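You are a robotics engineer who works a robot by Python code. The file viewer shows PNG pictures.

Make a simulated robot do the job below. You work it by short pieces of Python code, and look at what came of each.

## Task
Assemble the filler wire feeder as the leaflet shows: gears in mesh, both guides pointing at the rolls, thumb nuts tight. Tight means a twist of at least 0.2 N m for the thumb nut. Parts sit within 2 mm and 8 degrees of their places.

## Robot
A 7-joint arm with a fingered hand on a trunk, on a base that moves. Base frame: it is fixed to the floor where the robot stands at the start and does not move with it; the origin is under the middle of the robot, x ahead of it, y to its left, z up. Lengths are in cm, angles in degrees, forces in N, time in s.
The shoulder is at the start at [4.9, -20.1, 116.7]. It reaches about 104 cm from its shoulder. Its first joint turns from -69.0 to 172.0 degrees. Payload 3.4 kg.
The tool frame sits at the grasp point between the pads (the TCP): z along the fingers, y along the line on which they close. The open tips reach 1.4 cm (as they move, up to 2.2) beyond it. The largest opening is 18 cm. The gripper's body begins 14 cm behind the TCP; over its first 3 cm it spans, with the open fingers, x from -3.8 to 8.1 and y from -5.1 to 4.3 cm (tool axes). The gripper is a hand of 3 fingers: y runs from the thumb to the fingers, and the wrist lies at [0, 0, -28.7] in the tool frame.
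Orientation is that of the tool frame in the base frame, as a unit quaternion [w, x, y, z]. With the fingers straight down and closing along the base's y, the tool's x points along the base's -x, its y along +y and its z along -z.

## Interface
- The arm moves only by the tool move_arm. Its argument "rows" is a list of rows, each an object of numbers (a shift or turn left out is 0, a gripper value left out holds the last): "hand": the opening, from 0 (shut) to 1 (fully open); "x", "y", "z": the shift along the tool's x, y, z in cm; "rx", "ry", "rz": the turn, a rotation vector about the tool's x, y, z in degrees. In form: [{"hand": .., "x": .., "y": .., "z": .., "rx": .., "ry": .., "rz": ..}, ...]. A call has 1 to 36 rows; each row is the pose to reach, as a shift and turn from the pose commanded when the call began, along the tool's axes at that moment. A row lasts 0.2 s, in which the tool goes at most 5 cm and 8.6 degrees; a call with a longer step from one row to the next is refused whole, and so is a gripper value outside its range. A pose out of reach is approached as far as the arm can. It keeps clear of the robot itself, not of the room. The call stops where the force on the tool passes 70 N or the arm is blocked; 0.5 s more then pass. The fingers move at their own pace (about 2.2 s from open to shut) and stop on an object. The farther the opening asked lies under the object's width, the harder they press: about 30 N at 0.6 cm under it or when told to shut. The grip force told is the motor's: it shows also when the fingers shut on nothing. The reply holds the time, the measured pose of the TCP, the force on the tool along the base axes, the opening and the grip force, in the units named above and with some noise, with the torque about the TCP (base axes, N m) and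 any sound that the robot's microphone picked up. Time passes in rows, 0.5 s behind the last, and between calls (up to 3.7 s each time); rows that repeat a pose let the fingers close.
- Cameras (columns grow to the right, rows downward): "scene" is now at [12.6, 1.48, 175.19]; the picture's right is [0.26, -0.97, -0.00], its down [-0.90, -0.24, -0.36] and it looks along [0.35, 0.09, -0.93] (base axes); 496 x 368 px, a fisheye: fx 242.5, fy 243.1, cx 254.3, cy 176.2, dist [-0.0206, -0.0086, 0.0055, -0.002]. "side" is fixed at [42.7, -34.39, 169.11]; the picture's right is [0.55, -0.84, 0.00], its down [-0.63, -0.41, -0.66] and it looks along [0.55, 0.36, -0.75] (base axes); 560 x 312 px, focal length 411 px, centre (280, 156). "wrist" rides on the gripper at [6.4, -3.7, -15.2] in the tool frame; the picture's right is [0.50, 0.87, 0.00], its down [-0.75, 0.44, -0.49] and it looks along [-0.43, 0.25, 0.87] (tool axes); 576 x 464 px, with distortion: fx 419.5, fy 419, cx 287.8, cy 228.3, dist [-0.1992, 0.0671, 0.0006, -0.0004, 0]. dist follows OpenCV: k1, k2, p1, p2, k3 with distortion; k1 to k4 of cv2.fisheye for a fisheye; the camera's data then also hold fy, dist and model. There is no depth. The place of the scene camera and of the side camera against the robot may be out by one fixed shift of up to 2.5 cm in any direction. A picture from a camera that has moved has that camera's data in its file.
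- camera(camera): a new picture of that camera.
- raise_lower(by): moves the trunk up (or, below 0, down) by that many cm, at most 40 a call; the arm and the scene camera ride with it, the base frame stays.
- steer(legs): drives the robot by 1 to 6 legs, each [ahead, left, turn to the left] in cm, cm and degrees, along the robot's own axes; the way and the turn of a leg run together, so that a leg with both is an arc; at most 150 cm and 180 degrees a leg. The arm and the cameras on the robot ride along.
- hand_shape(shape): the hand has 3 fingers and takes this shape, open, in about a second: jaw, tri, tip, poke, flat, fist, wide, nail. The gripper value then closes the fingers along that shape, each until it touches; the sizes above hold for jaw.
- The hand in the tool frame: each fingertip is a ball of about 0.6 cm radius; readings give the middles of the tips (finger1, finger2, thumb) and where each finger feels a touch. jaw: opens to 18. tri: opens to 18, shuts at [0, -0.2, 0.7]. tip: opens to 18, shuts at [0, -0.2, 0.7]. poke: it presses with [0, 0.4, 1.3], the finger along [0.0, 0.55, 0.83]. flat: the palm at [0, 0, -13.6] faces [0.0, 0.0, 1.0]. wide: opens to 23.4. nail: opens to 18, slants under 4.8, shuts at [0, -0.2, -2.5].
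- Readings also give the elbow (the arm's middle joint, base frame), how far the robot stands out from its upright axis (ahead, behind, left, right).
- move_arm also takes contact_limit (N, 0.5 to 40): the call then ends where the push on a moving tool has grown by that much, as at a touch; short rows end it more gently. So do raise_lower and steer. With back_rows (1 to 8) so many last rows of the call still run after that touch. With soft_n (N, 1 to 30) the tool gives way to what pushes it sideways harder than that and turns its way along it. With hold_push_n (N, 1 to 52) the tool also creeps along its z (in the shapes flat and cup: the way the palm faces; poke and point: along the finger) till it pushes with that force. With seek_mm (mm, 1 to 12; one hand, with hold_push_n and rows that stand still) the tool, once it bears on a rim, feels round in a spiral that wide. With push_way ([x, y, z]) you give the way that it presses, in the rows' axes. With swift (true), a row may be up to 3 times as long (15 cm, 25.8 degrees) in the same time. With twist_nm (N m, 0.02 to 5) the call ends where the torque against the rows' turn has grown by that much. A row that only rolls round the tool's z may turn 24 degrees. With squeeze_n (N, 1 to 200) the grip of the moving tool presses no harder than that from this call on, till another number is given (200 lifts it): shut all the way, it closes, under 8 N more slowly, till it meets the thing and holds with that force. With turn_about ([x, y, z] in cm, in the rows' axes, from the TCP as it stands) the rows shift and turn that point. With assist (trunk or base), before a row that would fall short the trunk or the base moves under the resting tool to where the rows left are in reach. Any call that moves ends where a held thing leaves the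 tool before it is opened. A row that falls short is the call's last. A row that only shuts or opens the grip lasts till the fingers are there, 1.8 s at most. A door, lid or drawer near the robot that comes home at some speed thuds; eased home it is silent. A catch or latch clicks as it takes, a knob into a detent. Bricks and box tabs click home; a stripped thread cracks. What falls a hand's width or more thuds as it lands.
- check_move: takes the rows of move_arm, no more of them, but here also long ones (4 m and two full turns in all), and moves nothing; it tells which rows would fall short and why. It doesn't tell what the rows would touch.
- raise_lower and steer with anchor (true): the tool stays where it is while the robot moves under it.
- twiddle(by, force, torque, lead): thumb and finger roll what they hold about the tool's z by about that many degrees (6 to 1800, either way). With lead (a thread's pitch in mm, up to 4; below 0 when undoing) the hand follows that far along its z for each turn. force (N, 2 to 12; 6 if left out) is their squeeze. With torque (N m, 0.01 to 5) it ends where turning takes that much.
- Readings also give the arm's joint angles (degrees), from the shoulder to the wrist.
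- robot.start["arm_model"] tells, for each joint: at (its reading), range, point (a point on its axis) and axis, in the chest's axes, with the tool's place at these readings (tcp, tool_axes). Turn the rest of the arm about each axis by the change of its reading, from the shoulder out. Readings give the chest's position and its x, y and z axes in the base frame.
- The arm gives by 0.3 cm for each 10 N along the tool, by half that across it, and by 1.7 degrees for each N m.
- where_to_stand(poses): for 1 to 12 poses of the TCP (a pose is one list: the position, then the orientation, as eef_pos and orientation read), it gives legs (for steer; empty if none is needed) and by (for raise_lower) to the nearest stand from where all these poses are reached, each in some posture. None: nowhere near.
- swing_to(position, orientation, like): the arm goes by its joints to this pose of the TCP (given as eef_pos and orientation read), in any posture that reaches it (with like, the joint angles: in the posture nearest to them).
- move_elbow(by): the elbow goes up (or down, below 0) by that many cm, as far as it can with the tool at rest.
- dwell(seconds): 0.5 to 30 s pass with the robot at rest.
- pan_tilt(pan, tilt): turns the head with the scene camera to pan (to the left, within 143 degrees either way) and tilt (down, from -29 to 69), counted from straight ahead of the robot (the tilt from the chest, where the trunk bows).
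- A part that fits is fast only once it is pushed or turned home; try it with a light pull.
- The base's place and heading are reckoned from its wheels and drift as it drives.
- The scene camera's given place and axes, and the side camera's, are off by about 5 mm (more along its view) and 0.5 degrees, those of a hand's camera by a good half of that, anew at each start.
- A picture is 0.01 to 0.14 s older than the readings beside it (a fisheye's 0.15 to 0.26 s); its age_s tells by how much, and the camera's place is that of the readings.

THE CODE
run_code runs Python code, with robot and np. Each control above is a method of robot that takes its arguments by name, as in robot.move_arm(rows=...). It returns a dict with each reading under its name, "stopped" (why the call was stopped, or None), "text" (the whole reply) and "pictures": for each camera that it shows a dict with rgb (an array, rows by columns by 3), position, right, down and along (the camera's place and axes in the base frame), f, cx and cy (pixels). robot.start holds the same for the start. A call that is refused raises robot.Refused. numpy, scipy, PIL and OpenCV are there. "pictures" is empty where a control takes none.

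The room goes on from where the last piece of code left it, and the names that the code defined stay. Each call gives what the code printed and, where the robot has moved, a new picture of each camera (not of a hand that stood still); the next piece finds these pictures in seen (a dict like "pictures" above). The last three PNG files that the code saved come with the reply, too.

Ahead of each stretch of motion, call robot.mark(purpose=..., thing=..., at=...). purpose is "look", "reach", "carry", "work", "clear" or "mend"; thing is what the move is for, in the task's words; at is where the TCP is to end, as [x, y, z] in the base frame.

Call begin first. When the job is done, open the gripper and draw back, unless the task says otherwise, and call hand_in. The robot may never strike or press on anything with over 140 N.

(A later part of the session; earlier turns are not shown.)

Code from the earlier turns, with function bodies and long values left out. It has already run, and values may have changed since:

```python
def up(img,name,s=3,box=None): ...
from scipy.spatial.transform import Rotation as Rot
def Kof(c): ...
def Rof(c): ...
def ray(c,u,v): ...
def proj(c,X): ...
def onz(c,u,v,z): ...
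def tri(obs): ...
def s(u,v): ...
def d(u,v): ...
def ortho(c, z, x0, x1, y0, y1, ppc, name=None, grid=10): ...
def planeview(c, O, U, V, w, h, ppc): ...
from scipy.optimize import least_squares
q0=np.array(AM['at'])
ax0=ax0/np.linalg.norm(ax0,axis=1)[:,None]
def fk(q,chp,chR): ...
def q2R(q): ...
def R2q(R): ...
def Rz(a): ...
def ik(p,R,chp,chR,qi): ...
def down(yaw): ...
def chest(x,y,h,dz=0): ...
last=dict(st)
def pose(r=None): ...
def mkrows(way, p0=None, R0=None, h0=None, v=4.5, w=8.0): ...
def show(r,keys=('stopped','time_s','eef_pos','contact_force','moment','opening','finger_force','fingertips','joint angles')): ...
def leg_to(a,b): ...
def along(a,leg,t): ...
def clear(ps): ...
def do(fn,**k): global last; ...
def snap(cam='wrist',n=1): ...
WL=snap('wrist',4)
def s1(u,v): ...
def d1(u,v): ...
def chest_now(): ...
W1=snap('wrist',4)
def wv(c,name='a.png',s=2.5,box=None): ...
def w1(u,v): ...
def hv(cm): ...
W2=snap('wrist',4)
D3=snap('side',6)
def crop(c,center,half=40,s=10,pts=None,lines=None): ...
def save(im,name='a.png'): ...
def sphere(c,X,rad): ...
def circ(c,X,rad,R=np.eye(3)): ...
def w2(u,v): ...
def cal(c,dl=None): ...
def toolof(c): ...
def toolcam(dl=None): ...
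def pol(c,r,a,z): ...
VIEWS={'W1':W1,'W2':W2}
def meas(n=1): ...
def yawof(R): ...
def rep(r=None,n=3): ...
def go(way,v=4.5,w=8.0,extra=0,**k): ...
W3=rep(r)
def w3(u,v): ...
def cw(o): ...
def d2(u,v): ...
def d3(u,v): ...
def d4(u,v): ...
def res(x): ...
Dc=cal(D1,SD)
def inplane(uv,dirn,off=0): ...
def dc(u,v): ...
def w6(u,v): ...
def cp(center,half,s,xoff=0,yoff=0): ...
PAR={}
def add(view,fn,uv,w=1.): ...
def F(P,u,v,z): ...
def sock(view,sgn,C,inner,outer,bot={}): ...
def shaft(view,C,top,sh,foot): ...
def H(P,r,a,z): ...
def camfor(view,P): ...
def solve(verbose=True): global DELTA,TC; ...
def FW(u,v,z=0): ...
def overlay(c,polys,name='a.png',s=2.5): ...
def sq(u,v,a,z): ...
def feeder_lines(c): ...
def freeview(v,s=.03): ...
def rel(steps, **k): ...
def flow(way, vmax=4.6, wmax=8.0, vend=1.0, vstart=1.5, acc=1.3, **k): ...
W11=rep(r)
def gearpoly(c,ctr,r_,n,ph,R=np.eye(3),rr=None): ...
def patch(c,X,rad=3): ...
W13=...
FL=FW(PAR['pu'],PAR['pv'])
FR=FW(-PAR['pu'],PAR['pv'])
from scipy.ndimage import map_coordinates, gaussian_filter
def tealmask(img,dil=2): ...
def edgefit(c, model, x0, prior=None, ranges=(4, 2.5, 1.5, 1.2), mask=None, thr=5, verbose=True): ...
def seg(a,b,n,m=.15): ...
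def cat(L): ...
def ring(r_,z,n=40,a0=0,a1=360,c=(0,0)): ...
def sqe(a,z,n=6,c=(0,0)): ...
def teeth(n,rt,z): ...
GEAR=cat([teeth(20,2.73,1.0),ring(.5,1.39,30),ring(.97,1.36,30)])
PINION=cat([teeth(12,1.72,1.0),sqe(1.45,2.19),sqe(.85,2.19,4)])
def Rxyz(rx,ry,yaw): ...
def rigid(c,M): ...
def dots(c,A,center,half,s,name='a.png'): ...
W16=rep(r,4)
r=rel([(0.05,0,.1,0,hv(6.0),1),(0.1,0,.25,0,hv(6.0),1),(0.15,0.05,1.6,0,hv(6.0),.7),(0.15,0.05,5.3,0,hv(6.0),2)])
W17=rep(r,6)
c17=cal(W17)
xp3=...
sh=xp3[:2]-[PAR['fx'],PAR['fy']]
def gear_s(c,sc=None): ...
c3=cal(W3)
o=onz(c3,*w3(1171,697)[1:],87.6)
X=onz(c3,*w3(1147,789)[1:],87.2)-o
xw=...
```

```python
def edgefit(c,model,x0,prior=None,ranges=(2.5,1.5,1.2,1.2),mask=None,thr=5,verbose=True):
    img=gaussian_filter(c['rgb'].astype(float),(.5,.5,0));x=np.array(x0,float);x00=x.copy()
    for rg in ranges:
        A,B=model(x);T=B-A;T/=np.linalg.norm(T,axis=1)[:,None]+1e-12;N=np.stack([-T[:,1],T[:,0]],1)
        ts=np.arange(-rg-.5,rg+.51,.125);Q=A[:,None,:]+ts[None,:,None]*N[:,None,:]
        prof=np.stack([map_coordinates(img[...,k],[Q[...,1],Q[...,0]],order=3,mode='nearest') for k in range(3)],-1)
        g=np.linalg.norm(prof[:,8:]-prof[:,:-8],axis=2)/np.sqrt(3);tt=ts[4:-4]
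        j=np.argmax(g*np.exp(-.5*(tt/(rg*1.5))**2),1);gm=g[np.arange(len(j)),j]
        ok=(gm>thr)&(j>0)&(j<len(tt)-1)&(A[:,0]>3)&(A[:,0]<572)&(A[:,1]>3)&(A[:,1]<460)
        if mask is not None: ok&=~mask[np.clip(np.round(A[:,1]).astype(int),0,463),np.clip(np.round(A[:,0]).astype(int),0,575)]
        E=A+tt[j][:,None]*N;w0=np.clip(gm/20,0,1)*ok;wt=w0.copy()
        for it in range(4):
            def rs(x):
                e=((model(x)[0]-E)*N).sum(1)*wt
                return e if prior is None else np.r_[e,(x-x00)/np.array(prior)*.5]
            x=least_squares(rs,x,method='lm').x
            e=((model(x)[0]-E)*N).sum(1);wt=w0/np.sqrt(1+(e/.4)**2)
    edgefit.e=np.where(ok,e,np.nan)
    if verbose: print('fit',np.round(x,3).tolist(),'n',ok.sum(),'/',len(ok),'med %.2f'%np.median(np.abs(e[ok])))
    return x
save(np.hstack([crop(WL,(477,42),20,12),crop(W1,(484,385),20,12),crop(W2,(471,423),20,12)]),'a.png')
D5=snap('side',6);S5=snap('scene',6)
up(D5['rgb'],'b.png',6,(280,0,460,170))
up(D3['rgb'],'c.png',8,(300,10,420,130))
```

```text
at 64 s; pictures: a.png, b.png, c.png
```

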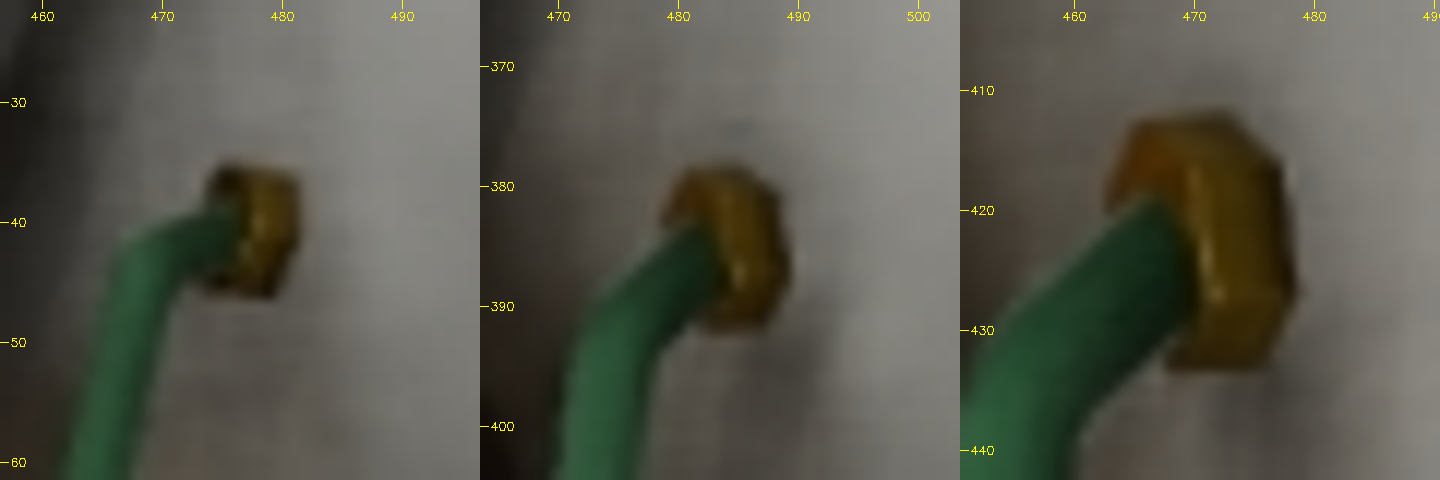

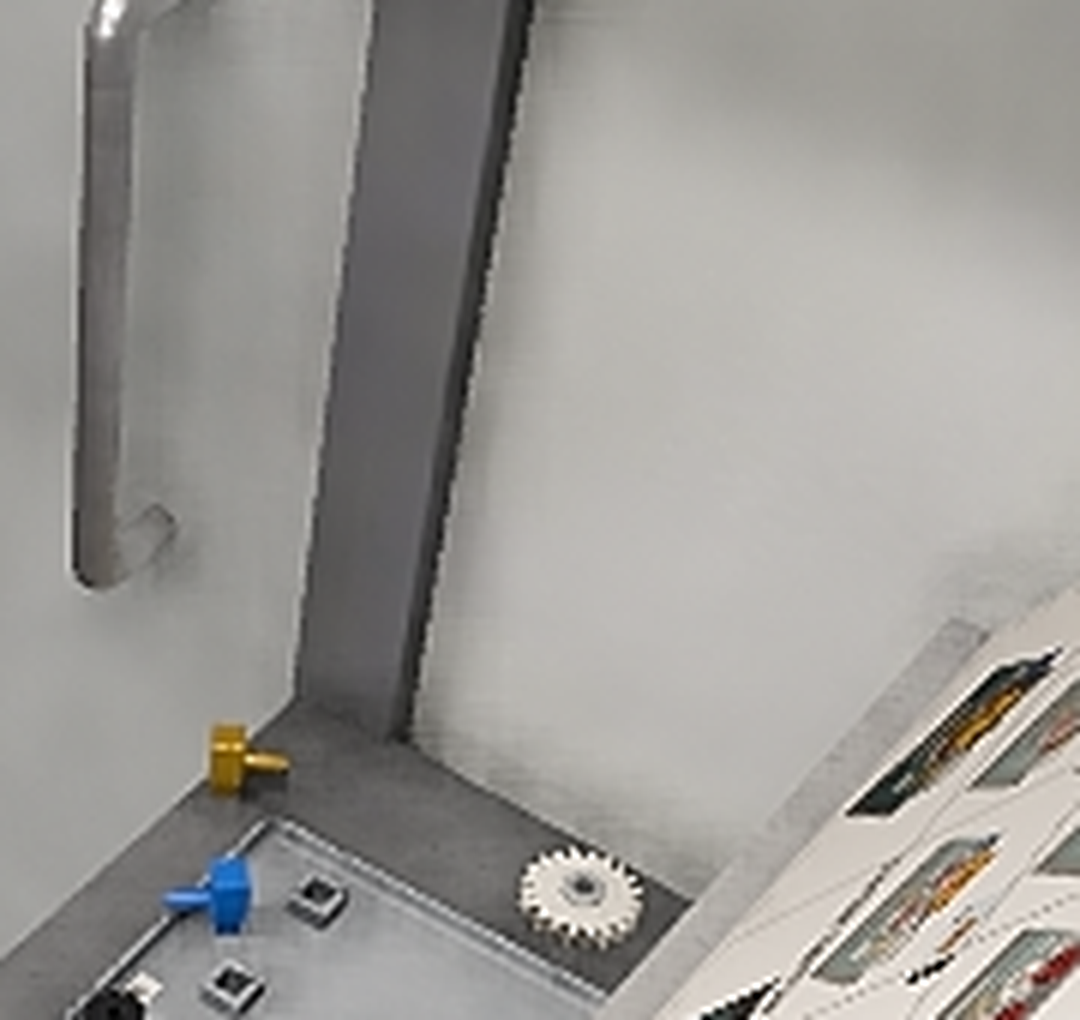

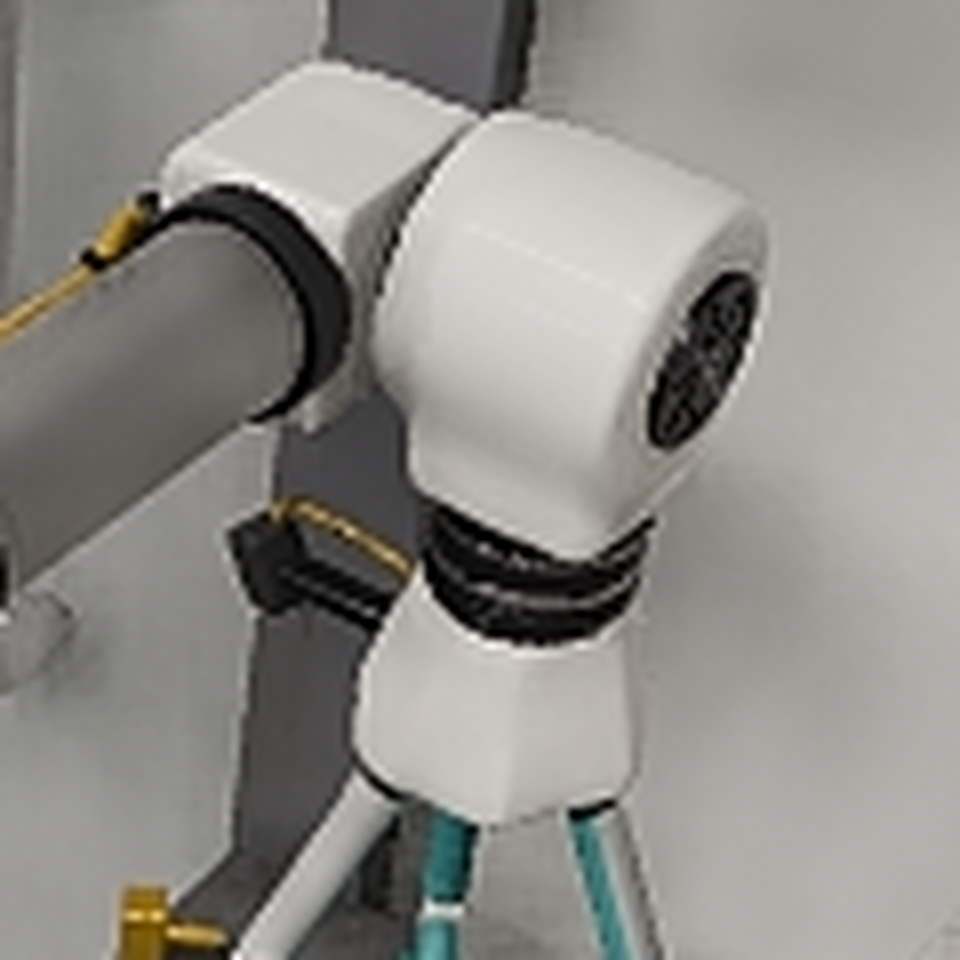

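```python
X,e=tri([(cal(WL),481,39),(cal(W1),489,386),(cal(W2),478.5,426)]);print(X,e)
fa=np.radians(-7.9);ux=np.array([np.cos(fa),np.sin(fa),0]);uy=np.array([-np.sin(fa),np.cos(fa),0])
G1=np.array([118.42,-16.47,86.15]);print('wall dist',(X-G1)@ux); WALL=X@ux
def axes_fk(q,chp,chR):
    R=np.eye(3);A=[]
    for i in range(7):
        A.append(chR@R@ax0[i]);R=R@Rot.from_rotvec(ax0[i]*np.radians(q[i]-q0[i])).as_matrix()
    return np.array(A)
def wristpts(p,R,A,rh=4.4,lh=(-4.0,4.6),rf=4.0,lf=(-9.8,-4.2)):
    wc=p-28.7*R[:,2];a=A[5];e1=A[4];e2=np.cross(a,e1);t=np.linspace(0,2*np.pi,30)
    cir=np.outer(np.cos(t),e1)+np.outer(np.sin(t),e2)
    return [wc+a*l+rh*cir for l in lh]+[wc+a*l+rf*cir for l in lf]
q=np.array([104.3,-0.4,-92.6,86.1,99.3,-88.2,29.0]);cp_,cR_=np.array([95.9,40.87,117.0]),np.array([[-0.0666,-0.9929,-0.0986],[0.9977,-0.0671,0.0013],[-0.0079,-0.0983,0.9951]]).T
A=axes_fk(q,cp_,cR_);print(A[4],A[5],fk(q,cp_,cR_)[0])
p2,R2_=toolof(W2)
im=crop(D3,(360,70),60,8,lines=[proj(Dc,L) for L in wristpts(p2,R2_,A)]+[circ(Dc,p2-R2_[:,2]*15,4.3)]);save(im)
```

```text
[121.28 -32.23  91.54] [0.3, 0.7, 0.6]
wall dist 5.0005847103115695
[ 0.99 -0.13 -0.04] [-0.13 -0.99 -0.  ] [110.6  -11.81  93.16]
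at 64 s; pictures: a.png
```

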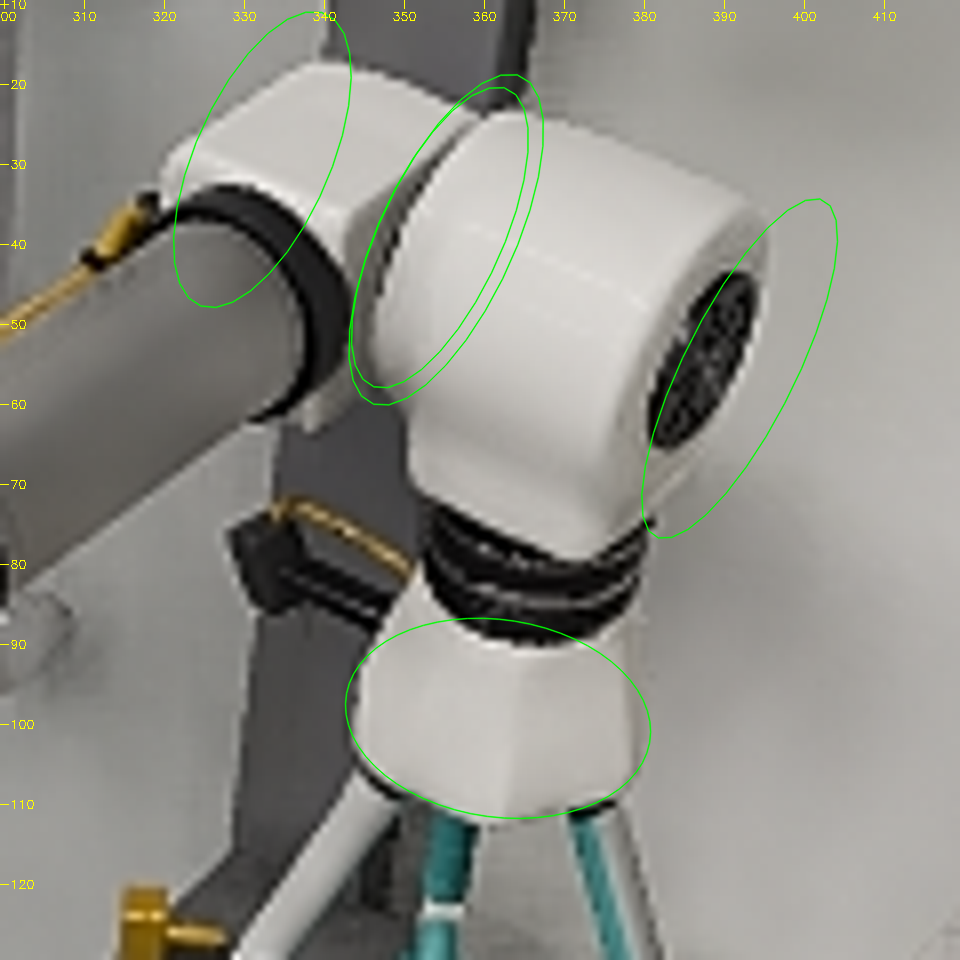

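```python
def handpts(p,R,rt=3.6):
    pts=[]
    for a in (30,150,270):
        d_=np.array([np.cos(np.radians(a)),np.sin(np.radians(a)),0])
        for r_,z in((rt,.7),(rt+2.25,-2.55),(rt*.6+4.5,-7.6),(3.2,-13.6)): pts.append(p+R@(d_*r_+[0,0,z]))
    return np.array(pts)
def wallclear(p,R,q=None,qi=None):
    cp_,cR_=chest_now()
    if q is None: q,e=ik(p,R,cp_,cR_,qi)
    A=axes_fk(q,cp_,cR_);W=np.vstack(wristpts(p,R,A,3.85,(-4,3.4),3.3,(-9.7,-4.2)))
    return dict(q=q.round(0),psi=round(float(np.degrees(np.arctan2(A[4][1],A[4][0]))),1),wrist=round(float(WALL-(W@ux).max()),2),palm=round(float(WALL-(p-15*R[:,2])@ux-4.2),2),fing=round(float(WALL-(handpts(p,R)@ux).max()-.85),2),elbow=fk(q,cp_,cR_)[2][3])
def lean(R,axis,deg): return Rot.from_rotvec(np.array(axis)*np.radians(deg)).as_matrix()@R
YW=-103.5
for t in (0,2,3,4):
    R=lean(down(YW),uy,-t);print(t,R[:,2],wallclear(G1+[0.1,0,1.6],R,qi=np.array([100.5,0.1,-95.9,85.6,95.4,-84.5,12.3])))
print(last['joint angles'],last['chest position'])
RW=lean(down(YW),uy,-3.5)
rows=flow([((68,-4,98),-84,hv(5.9)),((105,-12,97),lean(down(-100),uy,-3)),((115.5,-15.8,93),RW),((G1[0],G1[1],90.5),RW)],dry=True)
print(len(rows),robot.check_move(rows=rows)['text'])
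```

```text
0 [ 0.  0. -1.] {'q': array([ 95., -19., -95.,  55.,  93., -87.,  -7.]), 'psi': -20.3, 'wrist': -0.4, 'palm': 0.7, 'fing': 0.17, 'elbow': array([ 88.66,   5.08, 118.38])}
2 [ 0.03 -0.   -1.  ] {'q': array([ 95., -17., -95.,  58.,  93., -85.,  -6.]), 'psi': -19.1, 'wrist': 0.78, 'palm': 1.23, 'fing': 0.44, 'elbow': array([ 87.23,   4.59, 118.43])}
3 [ 0.05 -0.01 -1.  ] {'q': array([ 95., -16., -94.,  60.,  94., -84.,  -5.]), 'psi': -18.6, 'wrist': 1.36, 'palm': 1.49, 'fing': 0.58, 'elbow': array([ 86.55,   4.38, 118.43])}
4 [ 0.07 -0.01 -1.  ] {'q': array([ 95., -15., -94.,  61.,  93., -83.,  -5.]), 'psi': -18.1, 'wrist': 1.94, 'palm': 1.75, 'fing': 0.71, 'elbow': array([ 85.88,   4.19, 118.41])}
[100.7, 68.2, -84.5, 123.7, 97.6, -98.0, -47.8] [95.46, 41.54, 118.3]
18 every row is in reach
fingertips at the last pose, as now bent (base frame): [[120.9, -13.7, 89.8], [119.4, -19.8, 89.8], [114.8, -15.5, 89.5]]
at 64 s; pictures: scene, wrist, side
```

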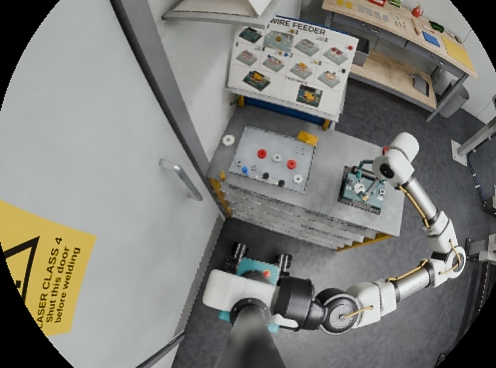

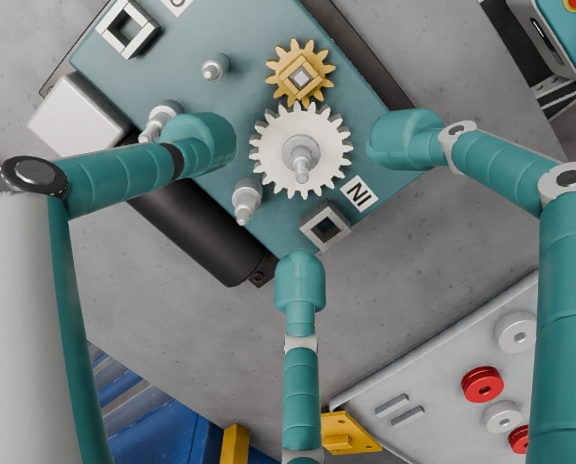

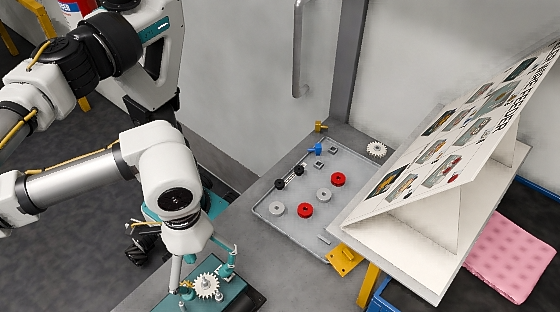

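```python
RW=lean(down(YW),uy,-3.0)
robot.mark(purpose='reach',thing='white gear',at=[118.5,-16.5,87.7])
r=flow([((68,-4.5,98),-84),((104,-13,96.5),lean(down(-100),uy,-2.7)),((113,-15.5,93),RW),((116.6,-16.2,90.8),RW)])
W18=rep(r,4); VIEWS['W18']=W18; p,R=toolof(W18)
print(wallclear(p,R,q=np.array(r['joint angles'])))
c18=cal(W18)
xw=edgefit(W18,rigid(c18,GEAR),[G1[0],G1[1],86.1,13.5,0,0],prior=[1,1,.02,10,.1,.1],ranges=(4,2.5,1.5,1.2))
overlay(W18,[gearpoly(c18,(xw[0],xw[1],xw[2]+1),2.72,20,xw[3])])
```

```text
stop None | t 67.8 | tcp [116.56 -16.09  90.78] yaw -103.52 tilt [ 2.72 -0.19] | F [0.2, -0.4, 0.7] M [0.01, 0.05, 0.01] | open 6.11 grip 0.1 [[3.15, 1.78, 0.66], [-3.09, 1.9, 0.62], [0.03, -3.63, 0.64]]
    ["joints allow a turn about the tool's z of: [170.0, -170.0]"]
{'q': array([ 97., -10., -90.,  68.,  93., -87.,  -2.]), 'psi': -15.4, 'wrist': 3.72, 'palm': 3.41, 'fing': 2.54, 'elbow': array([ 83.64,   3.21, 119.38])}
fit [118.577, -16.497, 86.099, 14.745, -0.002, -0.03] n 112 / 280 med 0.44
at 68 s; pictures: scene, wrist, side, a.png
```

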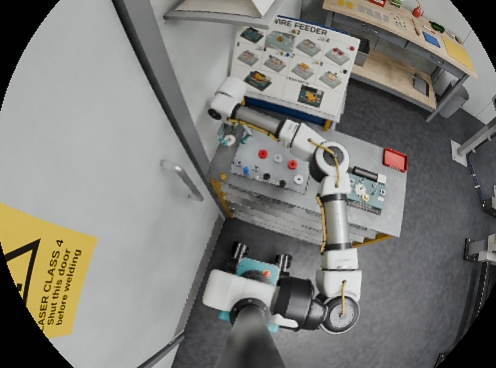

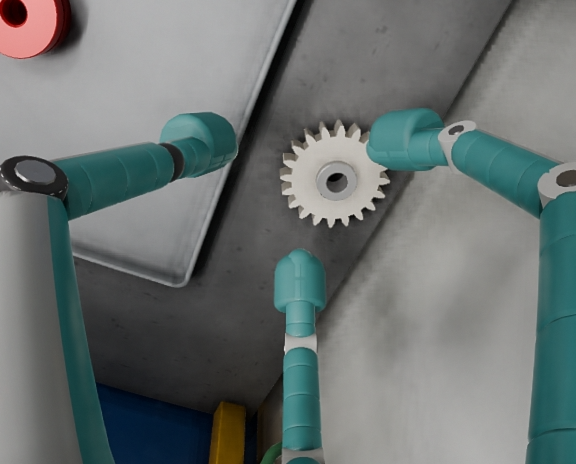

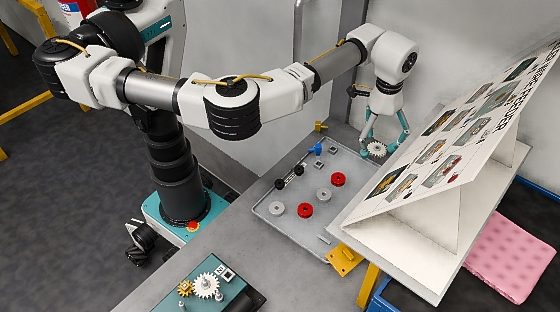

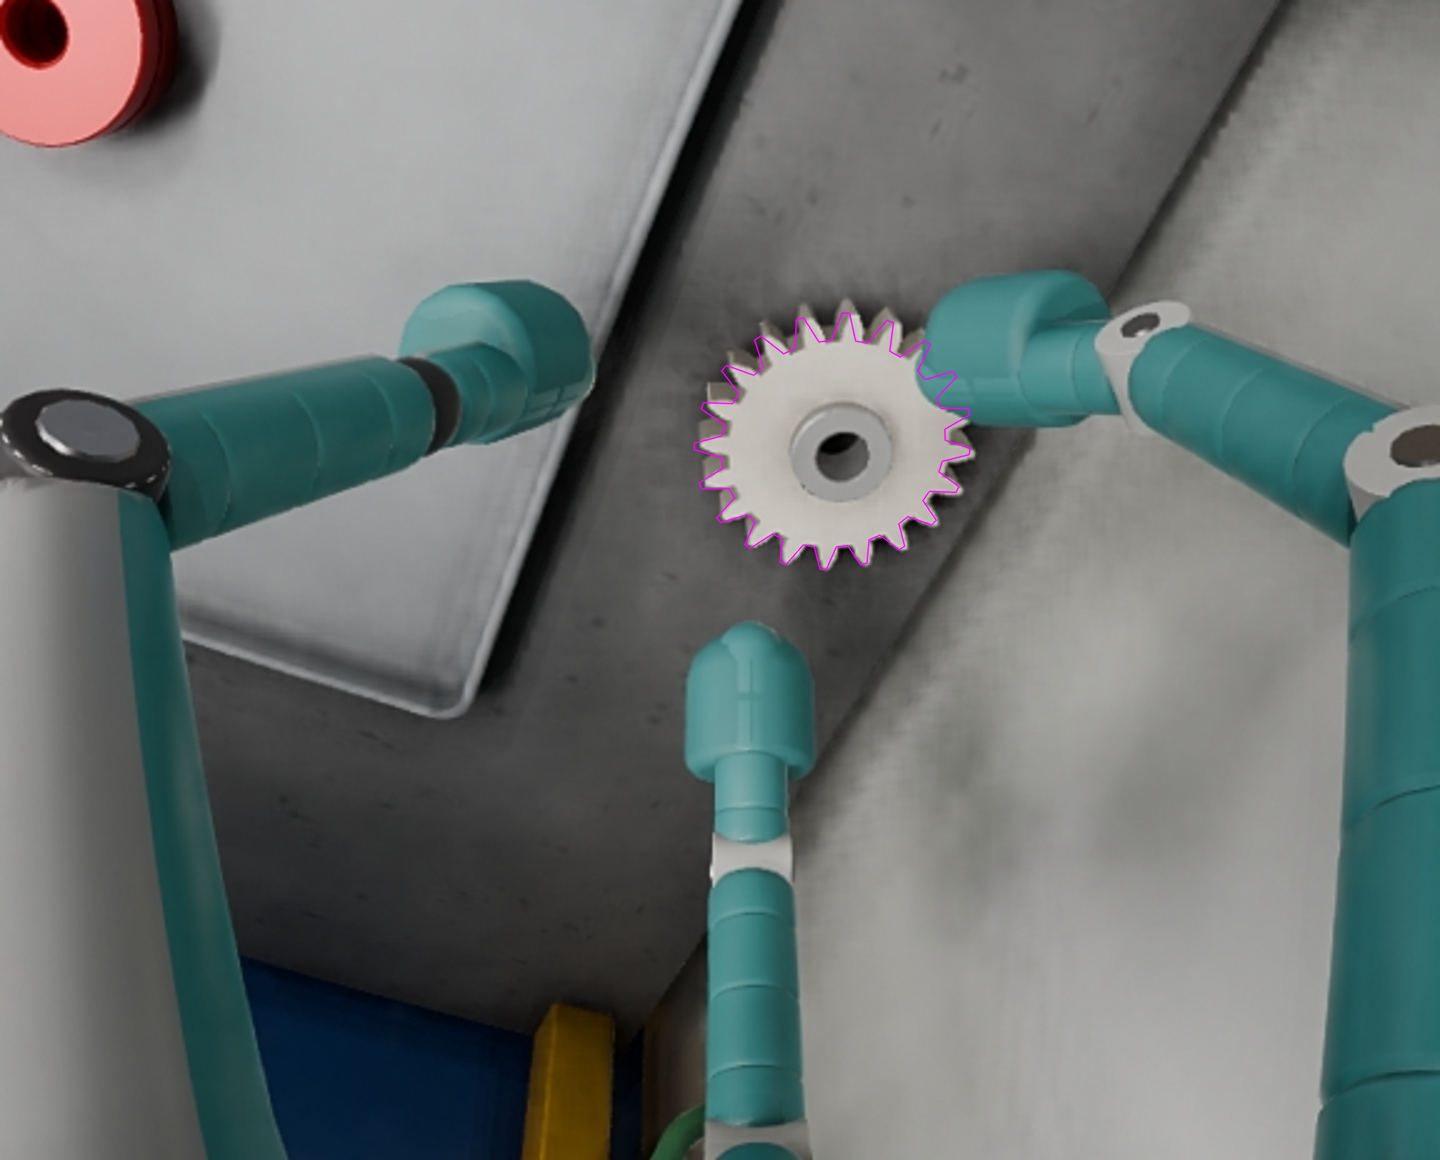

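```python
def teeth(n,rt,z):
    L=[]
    for k in range(n):
        R=Rz(k*360/n)
        for s_ in(1,-1):
            L.append(seg(R@[rt-.42,s_*.195,z],R@[rt-.2,s_*.145,z],2,.25));L.append(seg(R@[rt-.2,s_*.145,z],R@[rt,s_*.06,z],2,.25))
        L.append(seg(R@[rt,-.03,z],R@[rt,.03,z],1,.5))
        R=Rz((k+.5)*360/n);L.append(seg(R@[rt-.54,-.05,z],R@[rt-.54,.05,z],2,0))
    return cat(L)
GEAR=cat([teeth(20,2.725,1.0),ring(.5,1.39,30)]);PINION=cat([teeth(12,1.725,1.0),sqe(1.45,2.2),sqe(.85,2.2,4)])
def px(u,v): return ((u+.5)/2.5-.5,(v+.5)/2.5-.5)
def fitgear(W,uv,z,ph=None,zs=.02,ts=.1):
    c=cal(W);o=onz(c,*uv,z+1.39);best=None
    for a in ([ph] if ph is not None else np.arange(0,18,3.)):
        x=edgefit(W,rigid(c,GEAR),[o[0],o[1],z,a,0,0],prior=[1,1,zs,10,ts,ts],verbose=False);e=edgefit.e
        sc=np.sum(np.abs(np.nan_to_num(e,nan=9))<.4)
        if best is None or sc>best[0]: best=(sc,x)
    print('gear',best[0],best[1].round(3).tolist());return best[1]
xw=fitgear(W18,px(842,456),86.1); fitgear(W18,px(842,456),86.1,zs=1,ts=5)
fitgear(W13,(304,197),86.5,zs=1,ts=5);fitgear(W11,px(751,421),86.5,zs=1,ts=5)
for uv in [(640,250),(590,390),(540,520)]:
    X=onz(c18,*px(*uv),87.6);print(X,(X-xw[:3])@ux,(X-xw[:3])@uy)
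dots(W18,rigid(c18,GEAR)(xw)[0],(336,177),65,7);
```

```text
gear 207 [118.687, -16.47, 86.11, 13.601, -0.001, -0.016]
gear 209 [118.677, -16.453, 86.147, 13.613, 0.181, -0.01]
gear 224 [101.257, -19.044, 86.328, 9.323, 0.068, 0.303]
gear 231 [101.164, -19.082, 86.468, 11.997, 0.085, 0.084]
[113.97 -13.67  87.6 ] -5.0606526656473685 2.1206429586003095
[113.74 -16.41  87.6 ] -4.905229116181457 -0.6227453736021958
[113.42 -19.28  87.6 ] -4.833095263920055 -3.505011598885665
at 68 s; pictures: a.png
```

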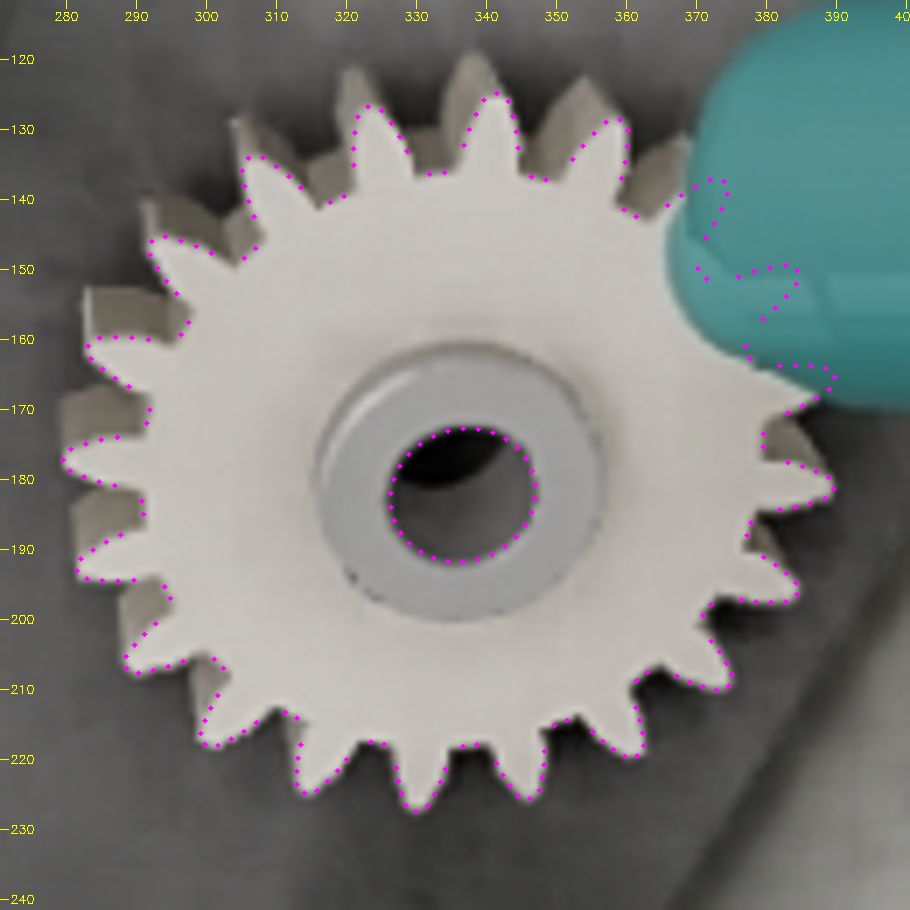

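```python
RW=lean(down(-103.4),uy,-2.5); g=np.r_[xw[:2],0]+ux*.2
r=go([((g[0]-.15,g[1],89.7),RW,None,.7),((g[0],g[1],89.1),RW,None,.5),((g[0],g[1],87.58),RW,None,.35)],contact_limit=3.5)
W19=rep(r,3); VIEWS['W19']=W19; wv(W19)
```

```text
stop None | t 71.3 | tcp [118.83 -16.53  87.59] yaw -103.58 tilt [ 2.72 -0.38] | F [0.4, -0.9, 2.5] M [-0.04, 0.14, 0.05] | open 5.93 grip 0.1 [[3.15, 1.78, 0.66], [-3.09, 1.9, 0.62], [-0.04, -3.53, 0.69]]
    ['touch: [-, -, [-0.12, -3.77, 1.38]]', "joints allow a turn about the tool's z of: [180.0, -160.0]"]
at 71 s; pictures: scene, wrist, side, a.png
```

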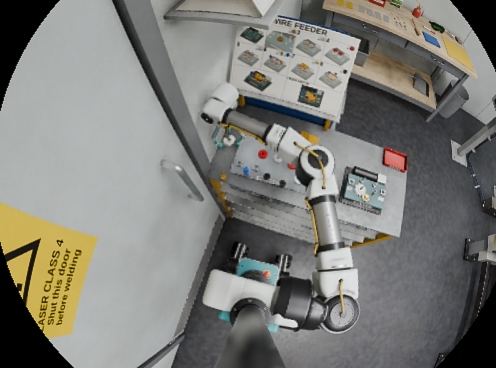

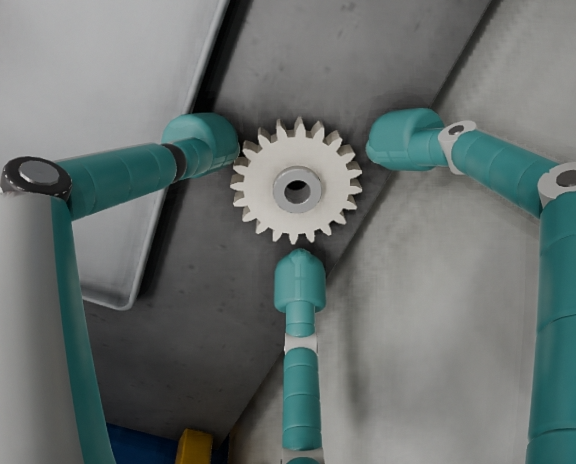

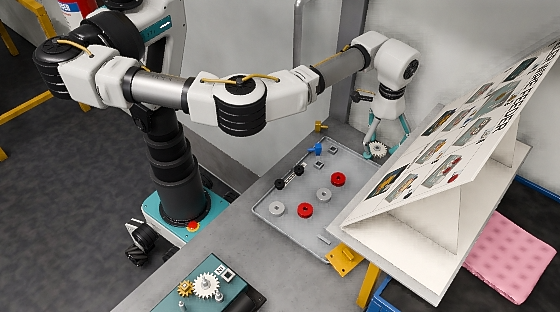

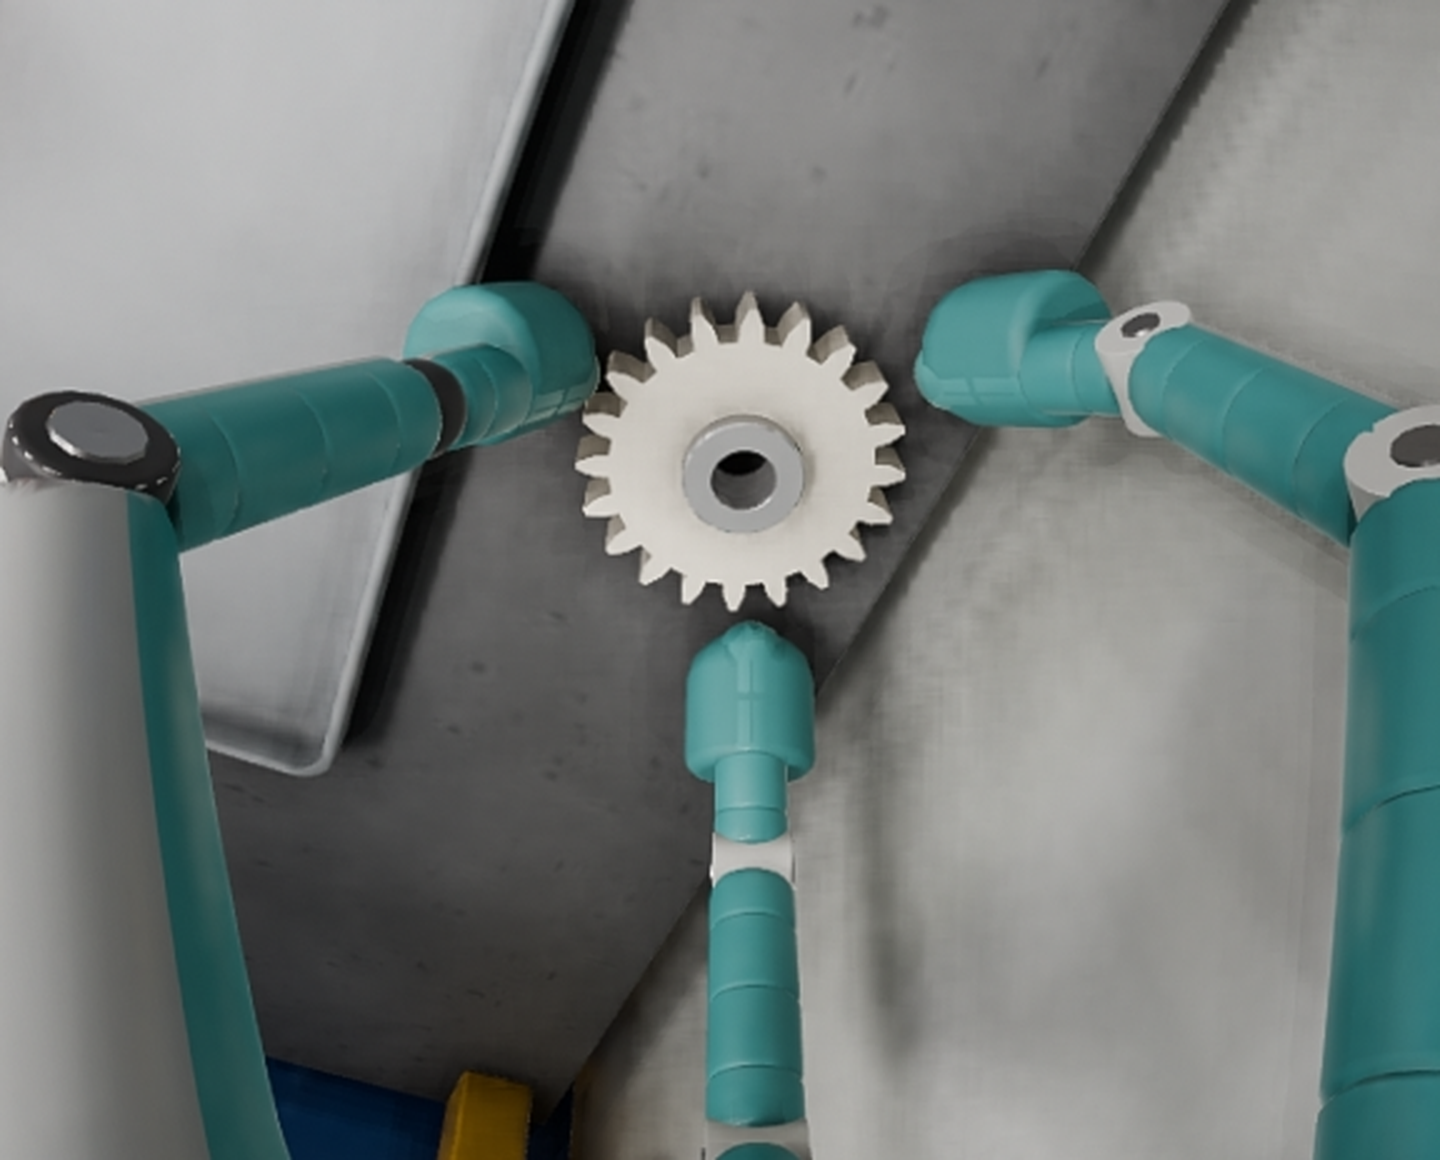

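```python
r=do('move_arm',rows=[dict(hand=0.0),dict(hand=0.0)],squeeze_n=11)
W20=rep(r,3); VIEWS['W20']=W20
x=fitgear(W20,(300,193),86.1,zs=1,ts=5)
save(crop(W20,(300,188),85,7))
```

```text
stop None | t 72.7 | tcp [118.64 -16.55  87.54] yaw -103.55 tilt [ 2.69 -0.29] | F [-0.9, -0.8, 0.9] M [-0.02, 0.04, 0.02] | open 4.83 grip 11.3 [[2.42, 1.63, 0.67], [-2.28, 1.55, 0.66], [0.0, -3.02, 0.66]]
    ['mean force: [-0.46, 0.04, 2.24]', 'touch: [[2.25, 1.27, 0.7], [-2.26, 1.43, 0.68], [-0.04, -2.87, 0.76]]', "joints allow a turn about the tool's z of: [180.0, -160.0]"]
gear 191 [118.555, -16.623, 86.045, 13.548, 0.013, 0.125]
at 73 s; pictures: scene, wrist, side, a.png
```

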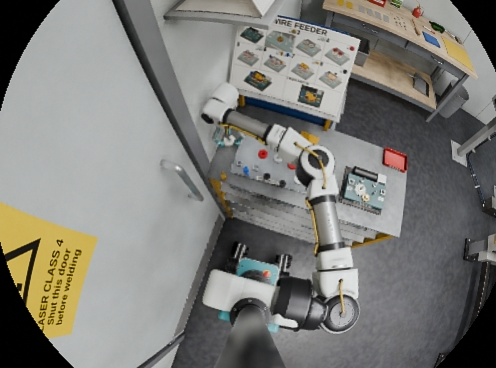

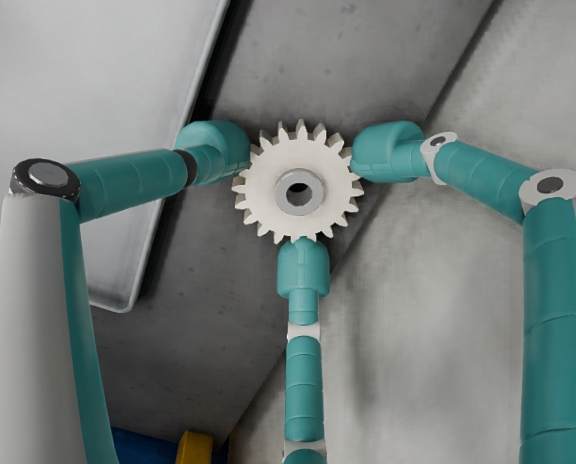

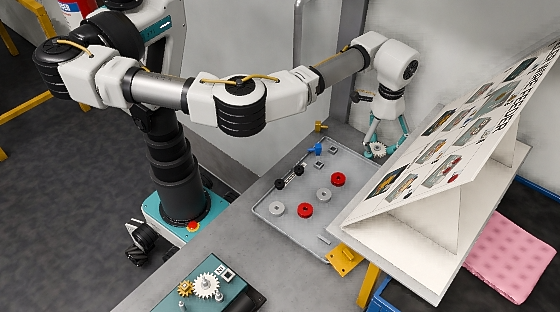

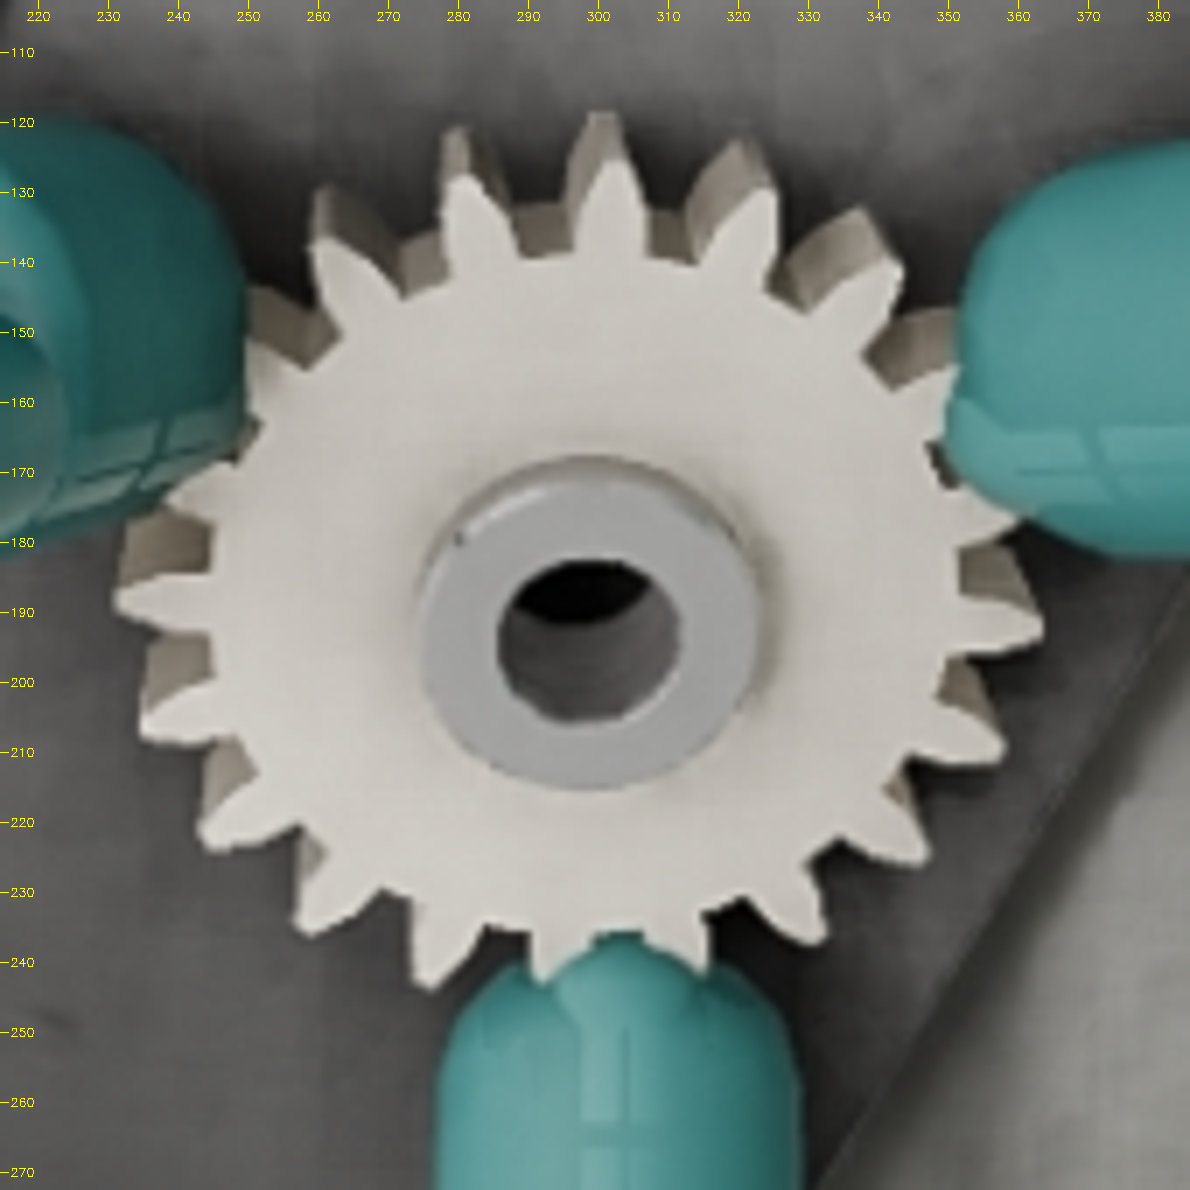

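```python
robot.mark(purpose='carry',thing='white gear',at=[FR[0],FR[1],91.4])
p20,R20=toolof(W20)
r=flow([(p20+[0,0,1.2],R20),(p20+[-.8,.1,3.2],R20)],vstart=.5,vend=.8,vmax=1.2)
W21=rep(r,2);p,R=toolof(W21);x=fitgear(W21,(300,193),p[2]-1.45,zs=1,ts=5);print(x[:3]-p)
if r['stopped'] is None and r['opening']>4.4 and abs(x[2]-p[2]+1.5)<.25 and abs(x[4])<4 and abs(x[5])<4:
    RP=Rz(36)@R20
    r=flow([((110,-14.5,94),Rz(3)@R20),((98,-11,97),Rz(10)@R20),((62,-3.5,97.6),Rz(33)@R20),((FR[0],FR[1],96.5),RP)],vstart=1.2,vend=.7,vmax=4.2)
    W22=rep(r,6); VIEWS['W22']=W22; overlay(W22,feeder_lines(W22))
```

```text
stop None | t 74.1 | tcp [118.04 -16.4   90.79] yaw -103.64 tilt [ 2.83 -0.32] | F [-0.8, 0.1, 0.0] M [0.03, 0.03, 0.01] | open 4.86 grip 10.9 [[2.36, 1.39, 0.69], [-2.41, 1.49, 0.69], [0.03, -3.05, 0.67]]
    ['touch: [[2.34, 1.19, 0.73], [-2.31, 1.09, 0.73], [0.09, -2.93, 0.74]]', "joints allow a turn about the tool's z of: [180.0, -160.0]"]
gear 105 [117.762, -16.333, 89.518, 11.257, 0.719, 3.672]
[-0.28  0.07 -1.27]
stop None | t 79.1 | tcp [55.6  -2.81 96.6 ] yaw -67.50 tilt [2.06 1.21] | F [0.0, -0.4, -0.5] M [0.03, -0.01, 0.0] | open 4.84 grip 11.1 [[2.42, 1.23, 0.7], [-2.31, 1.24, 0.69], [0.0, -3.19, 0.68]]
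    ['touch: [[2.32, 1.0, 0.79], [-2.26, 0.99, 0.64], [0.04, -3.04, 0.66]]', "joints allow a turn about the tool's z of: [240.0, -100.0]"]
at 79 s; pictures: scene, wrist, side, a.png
```

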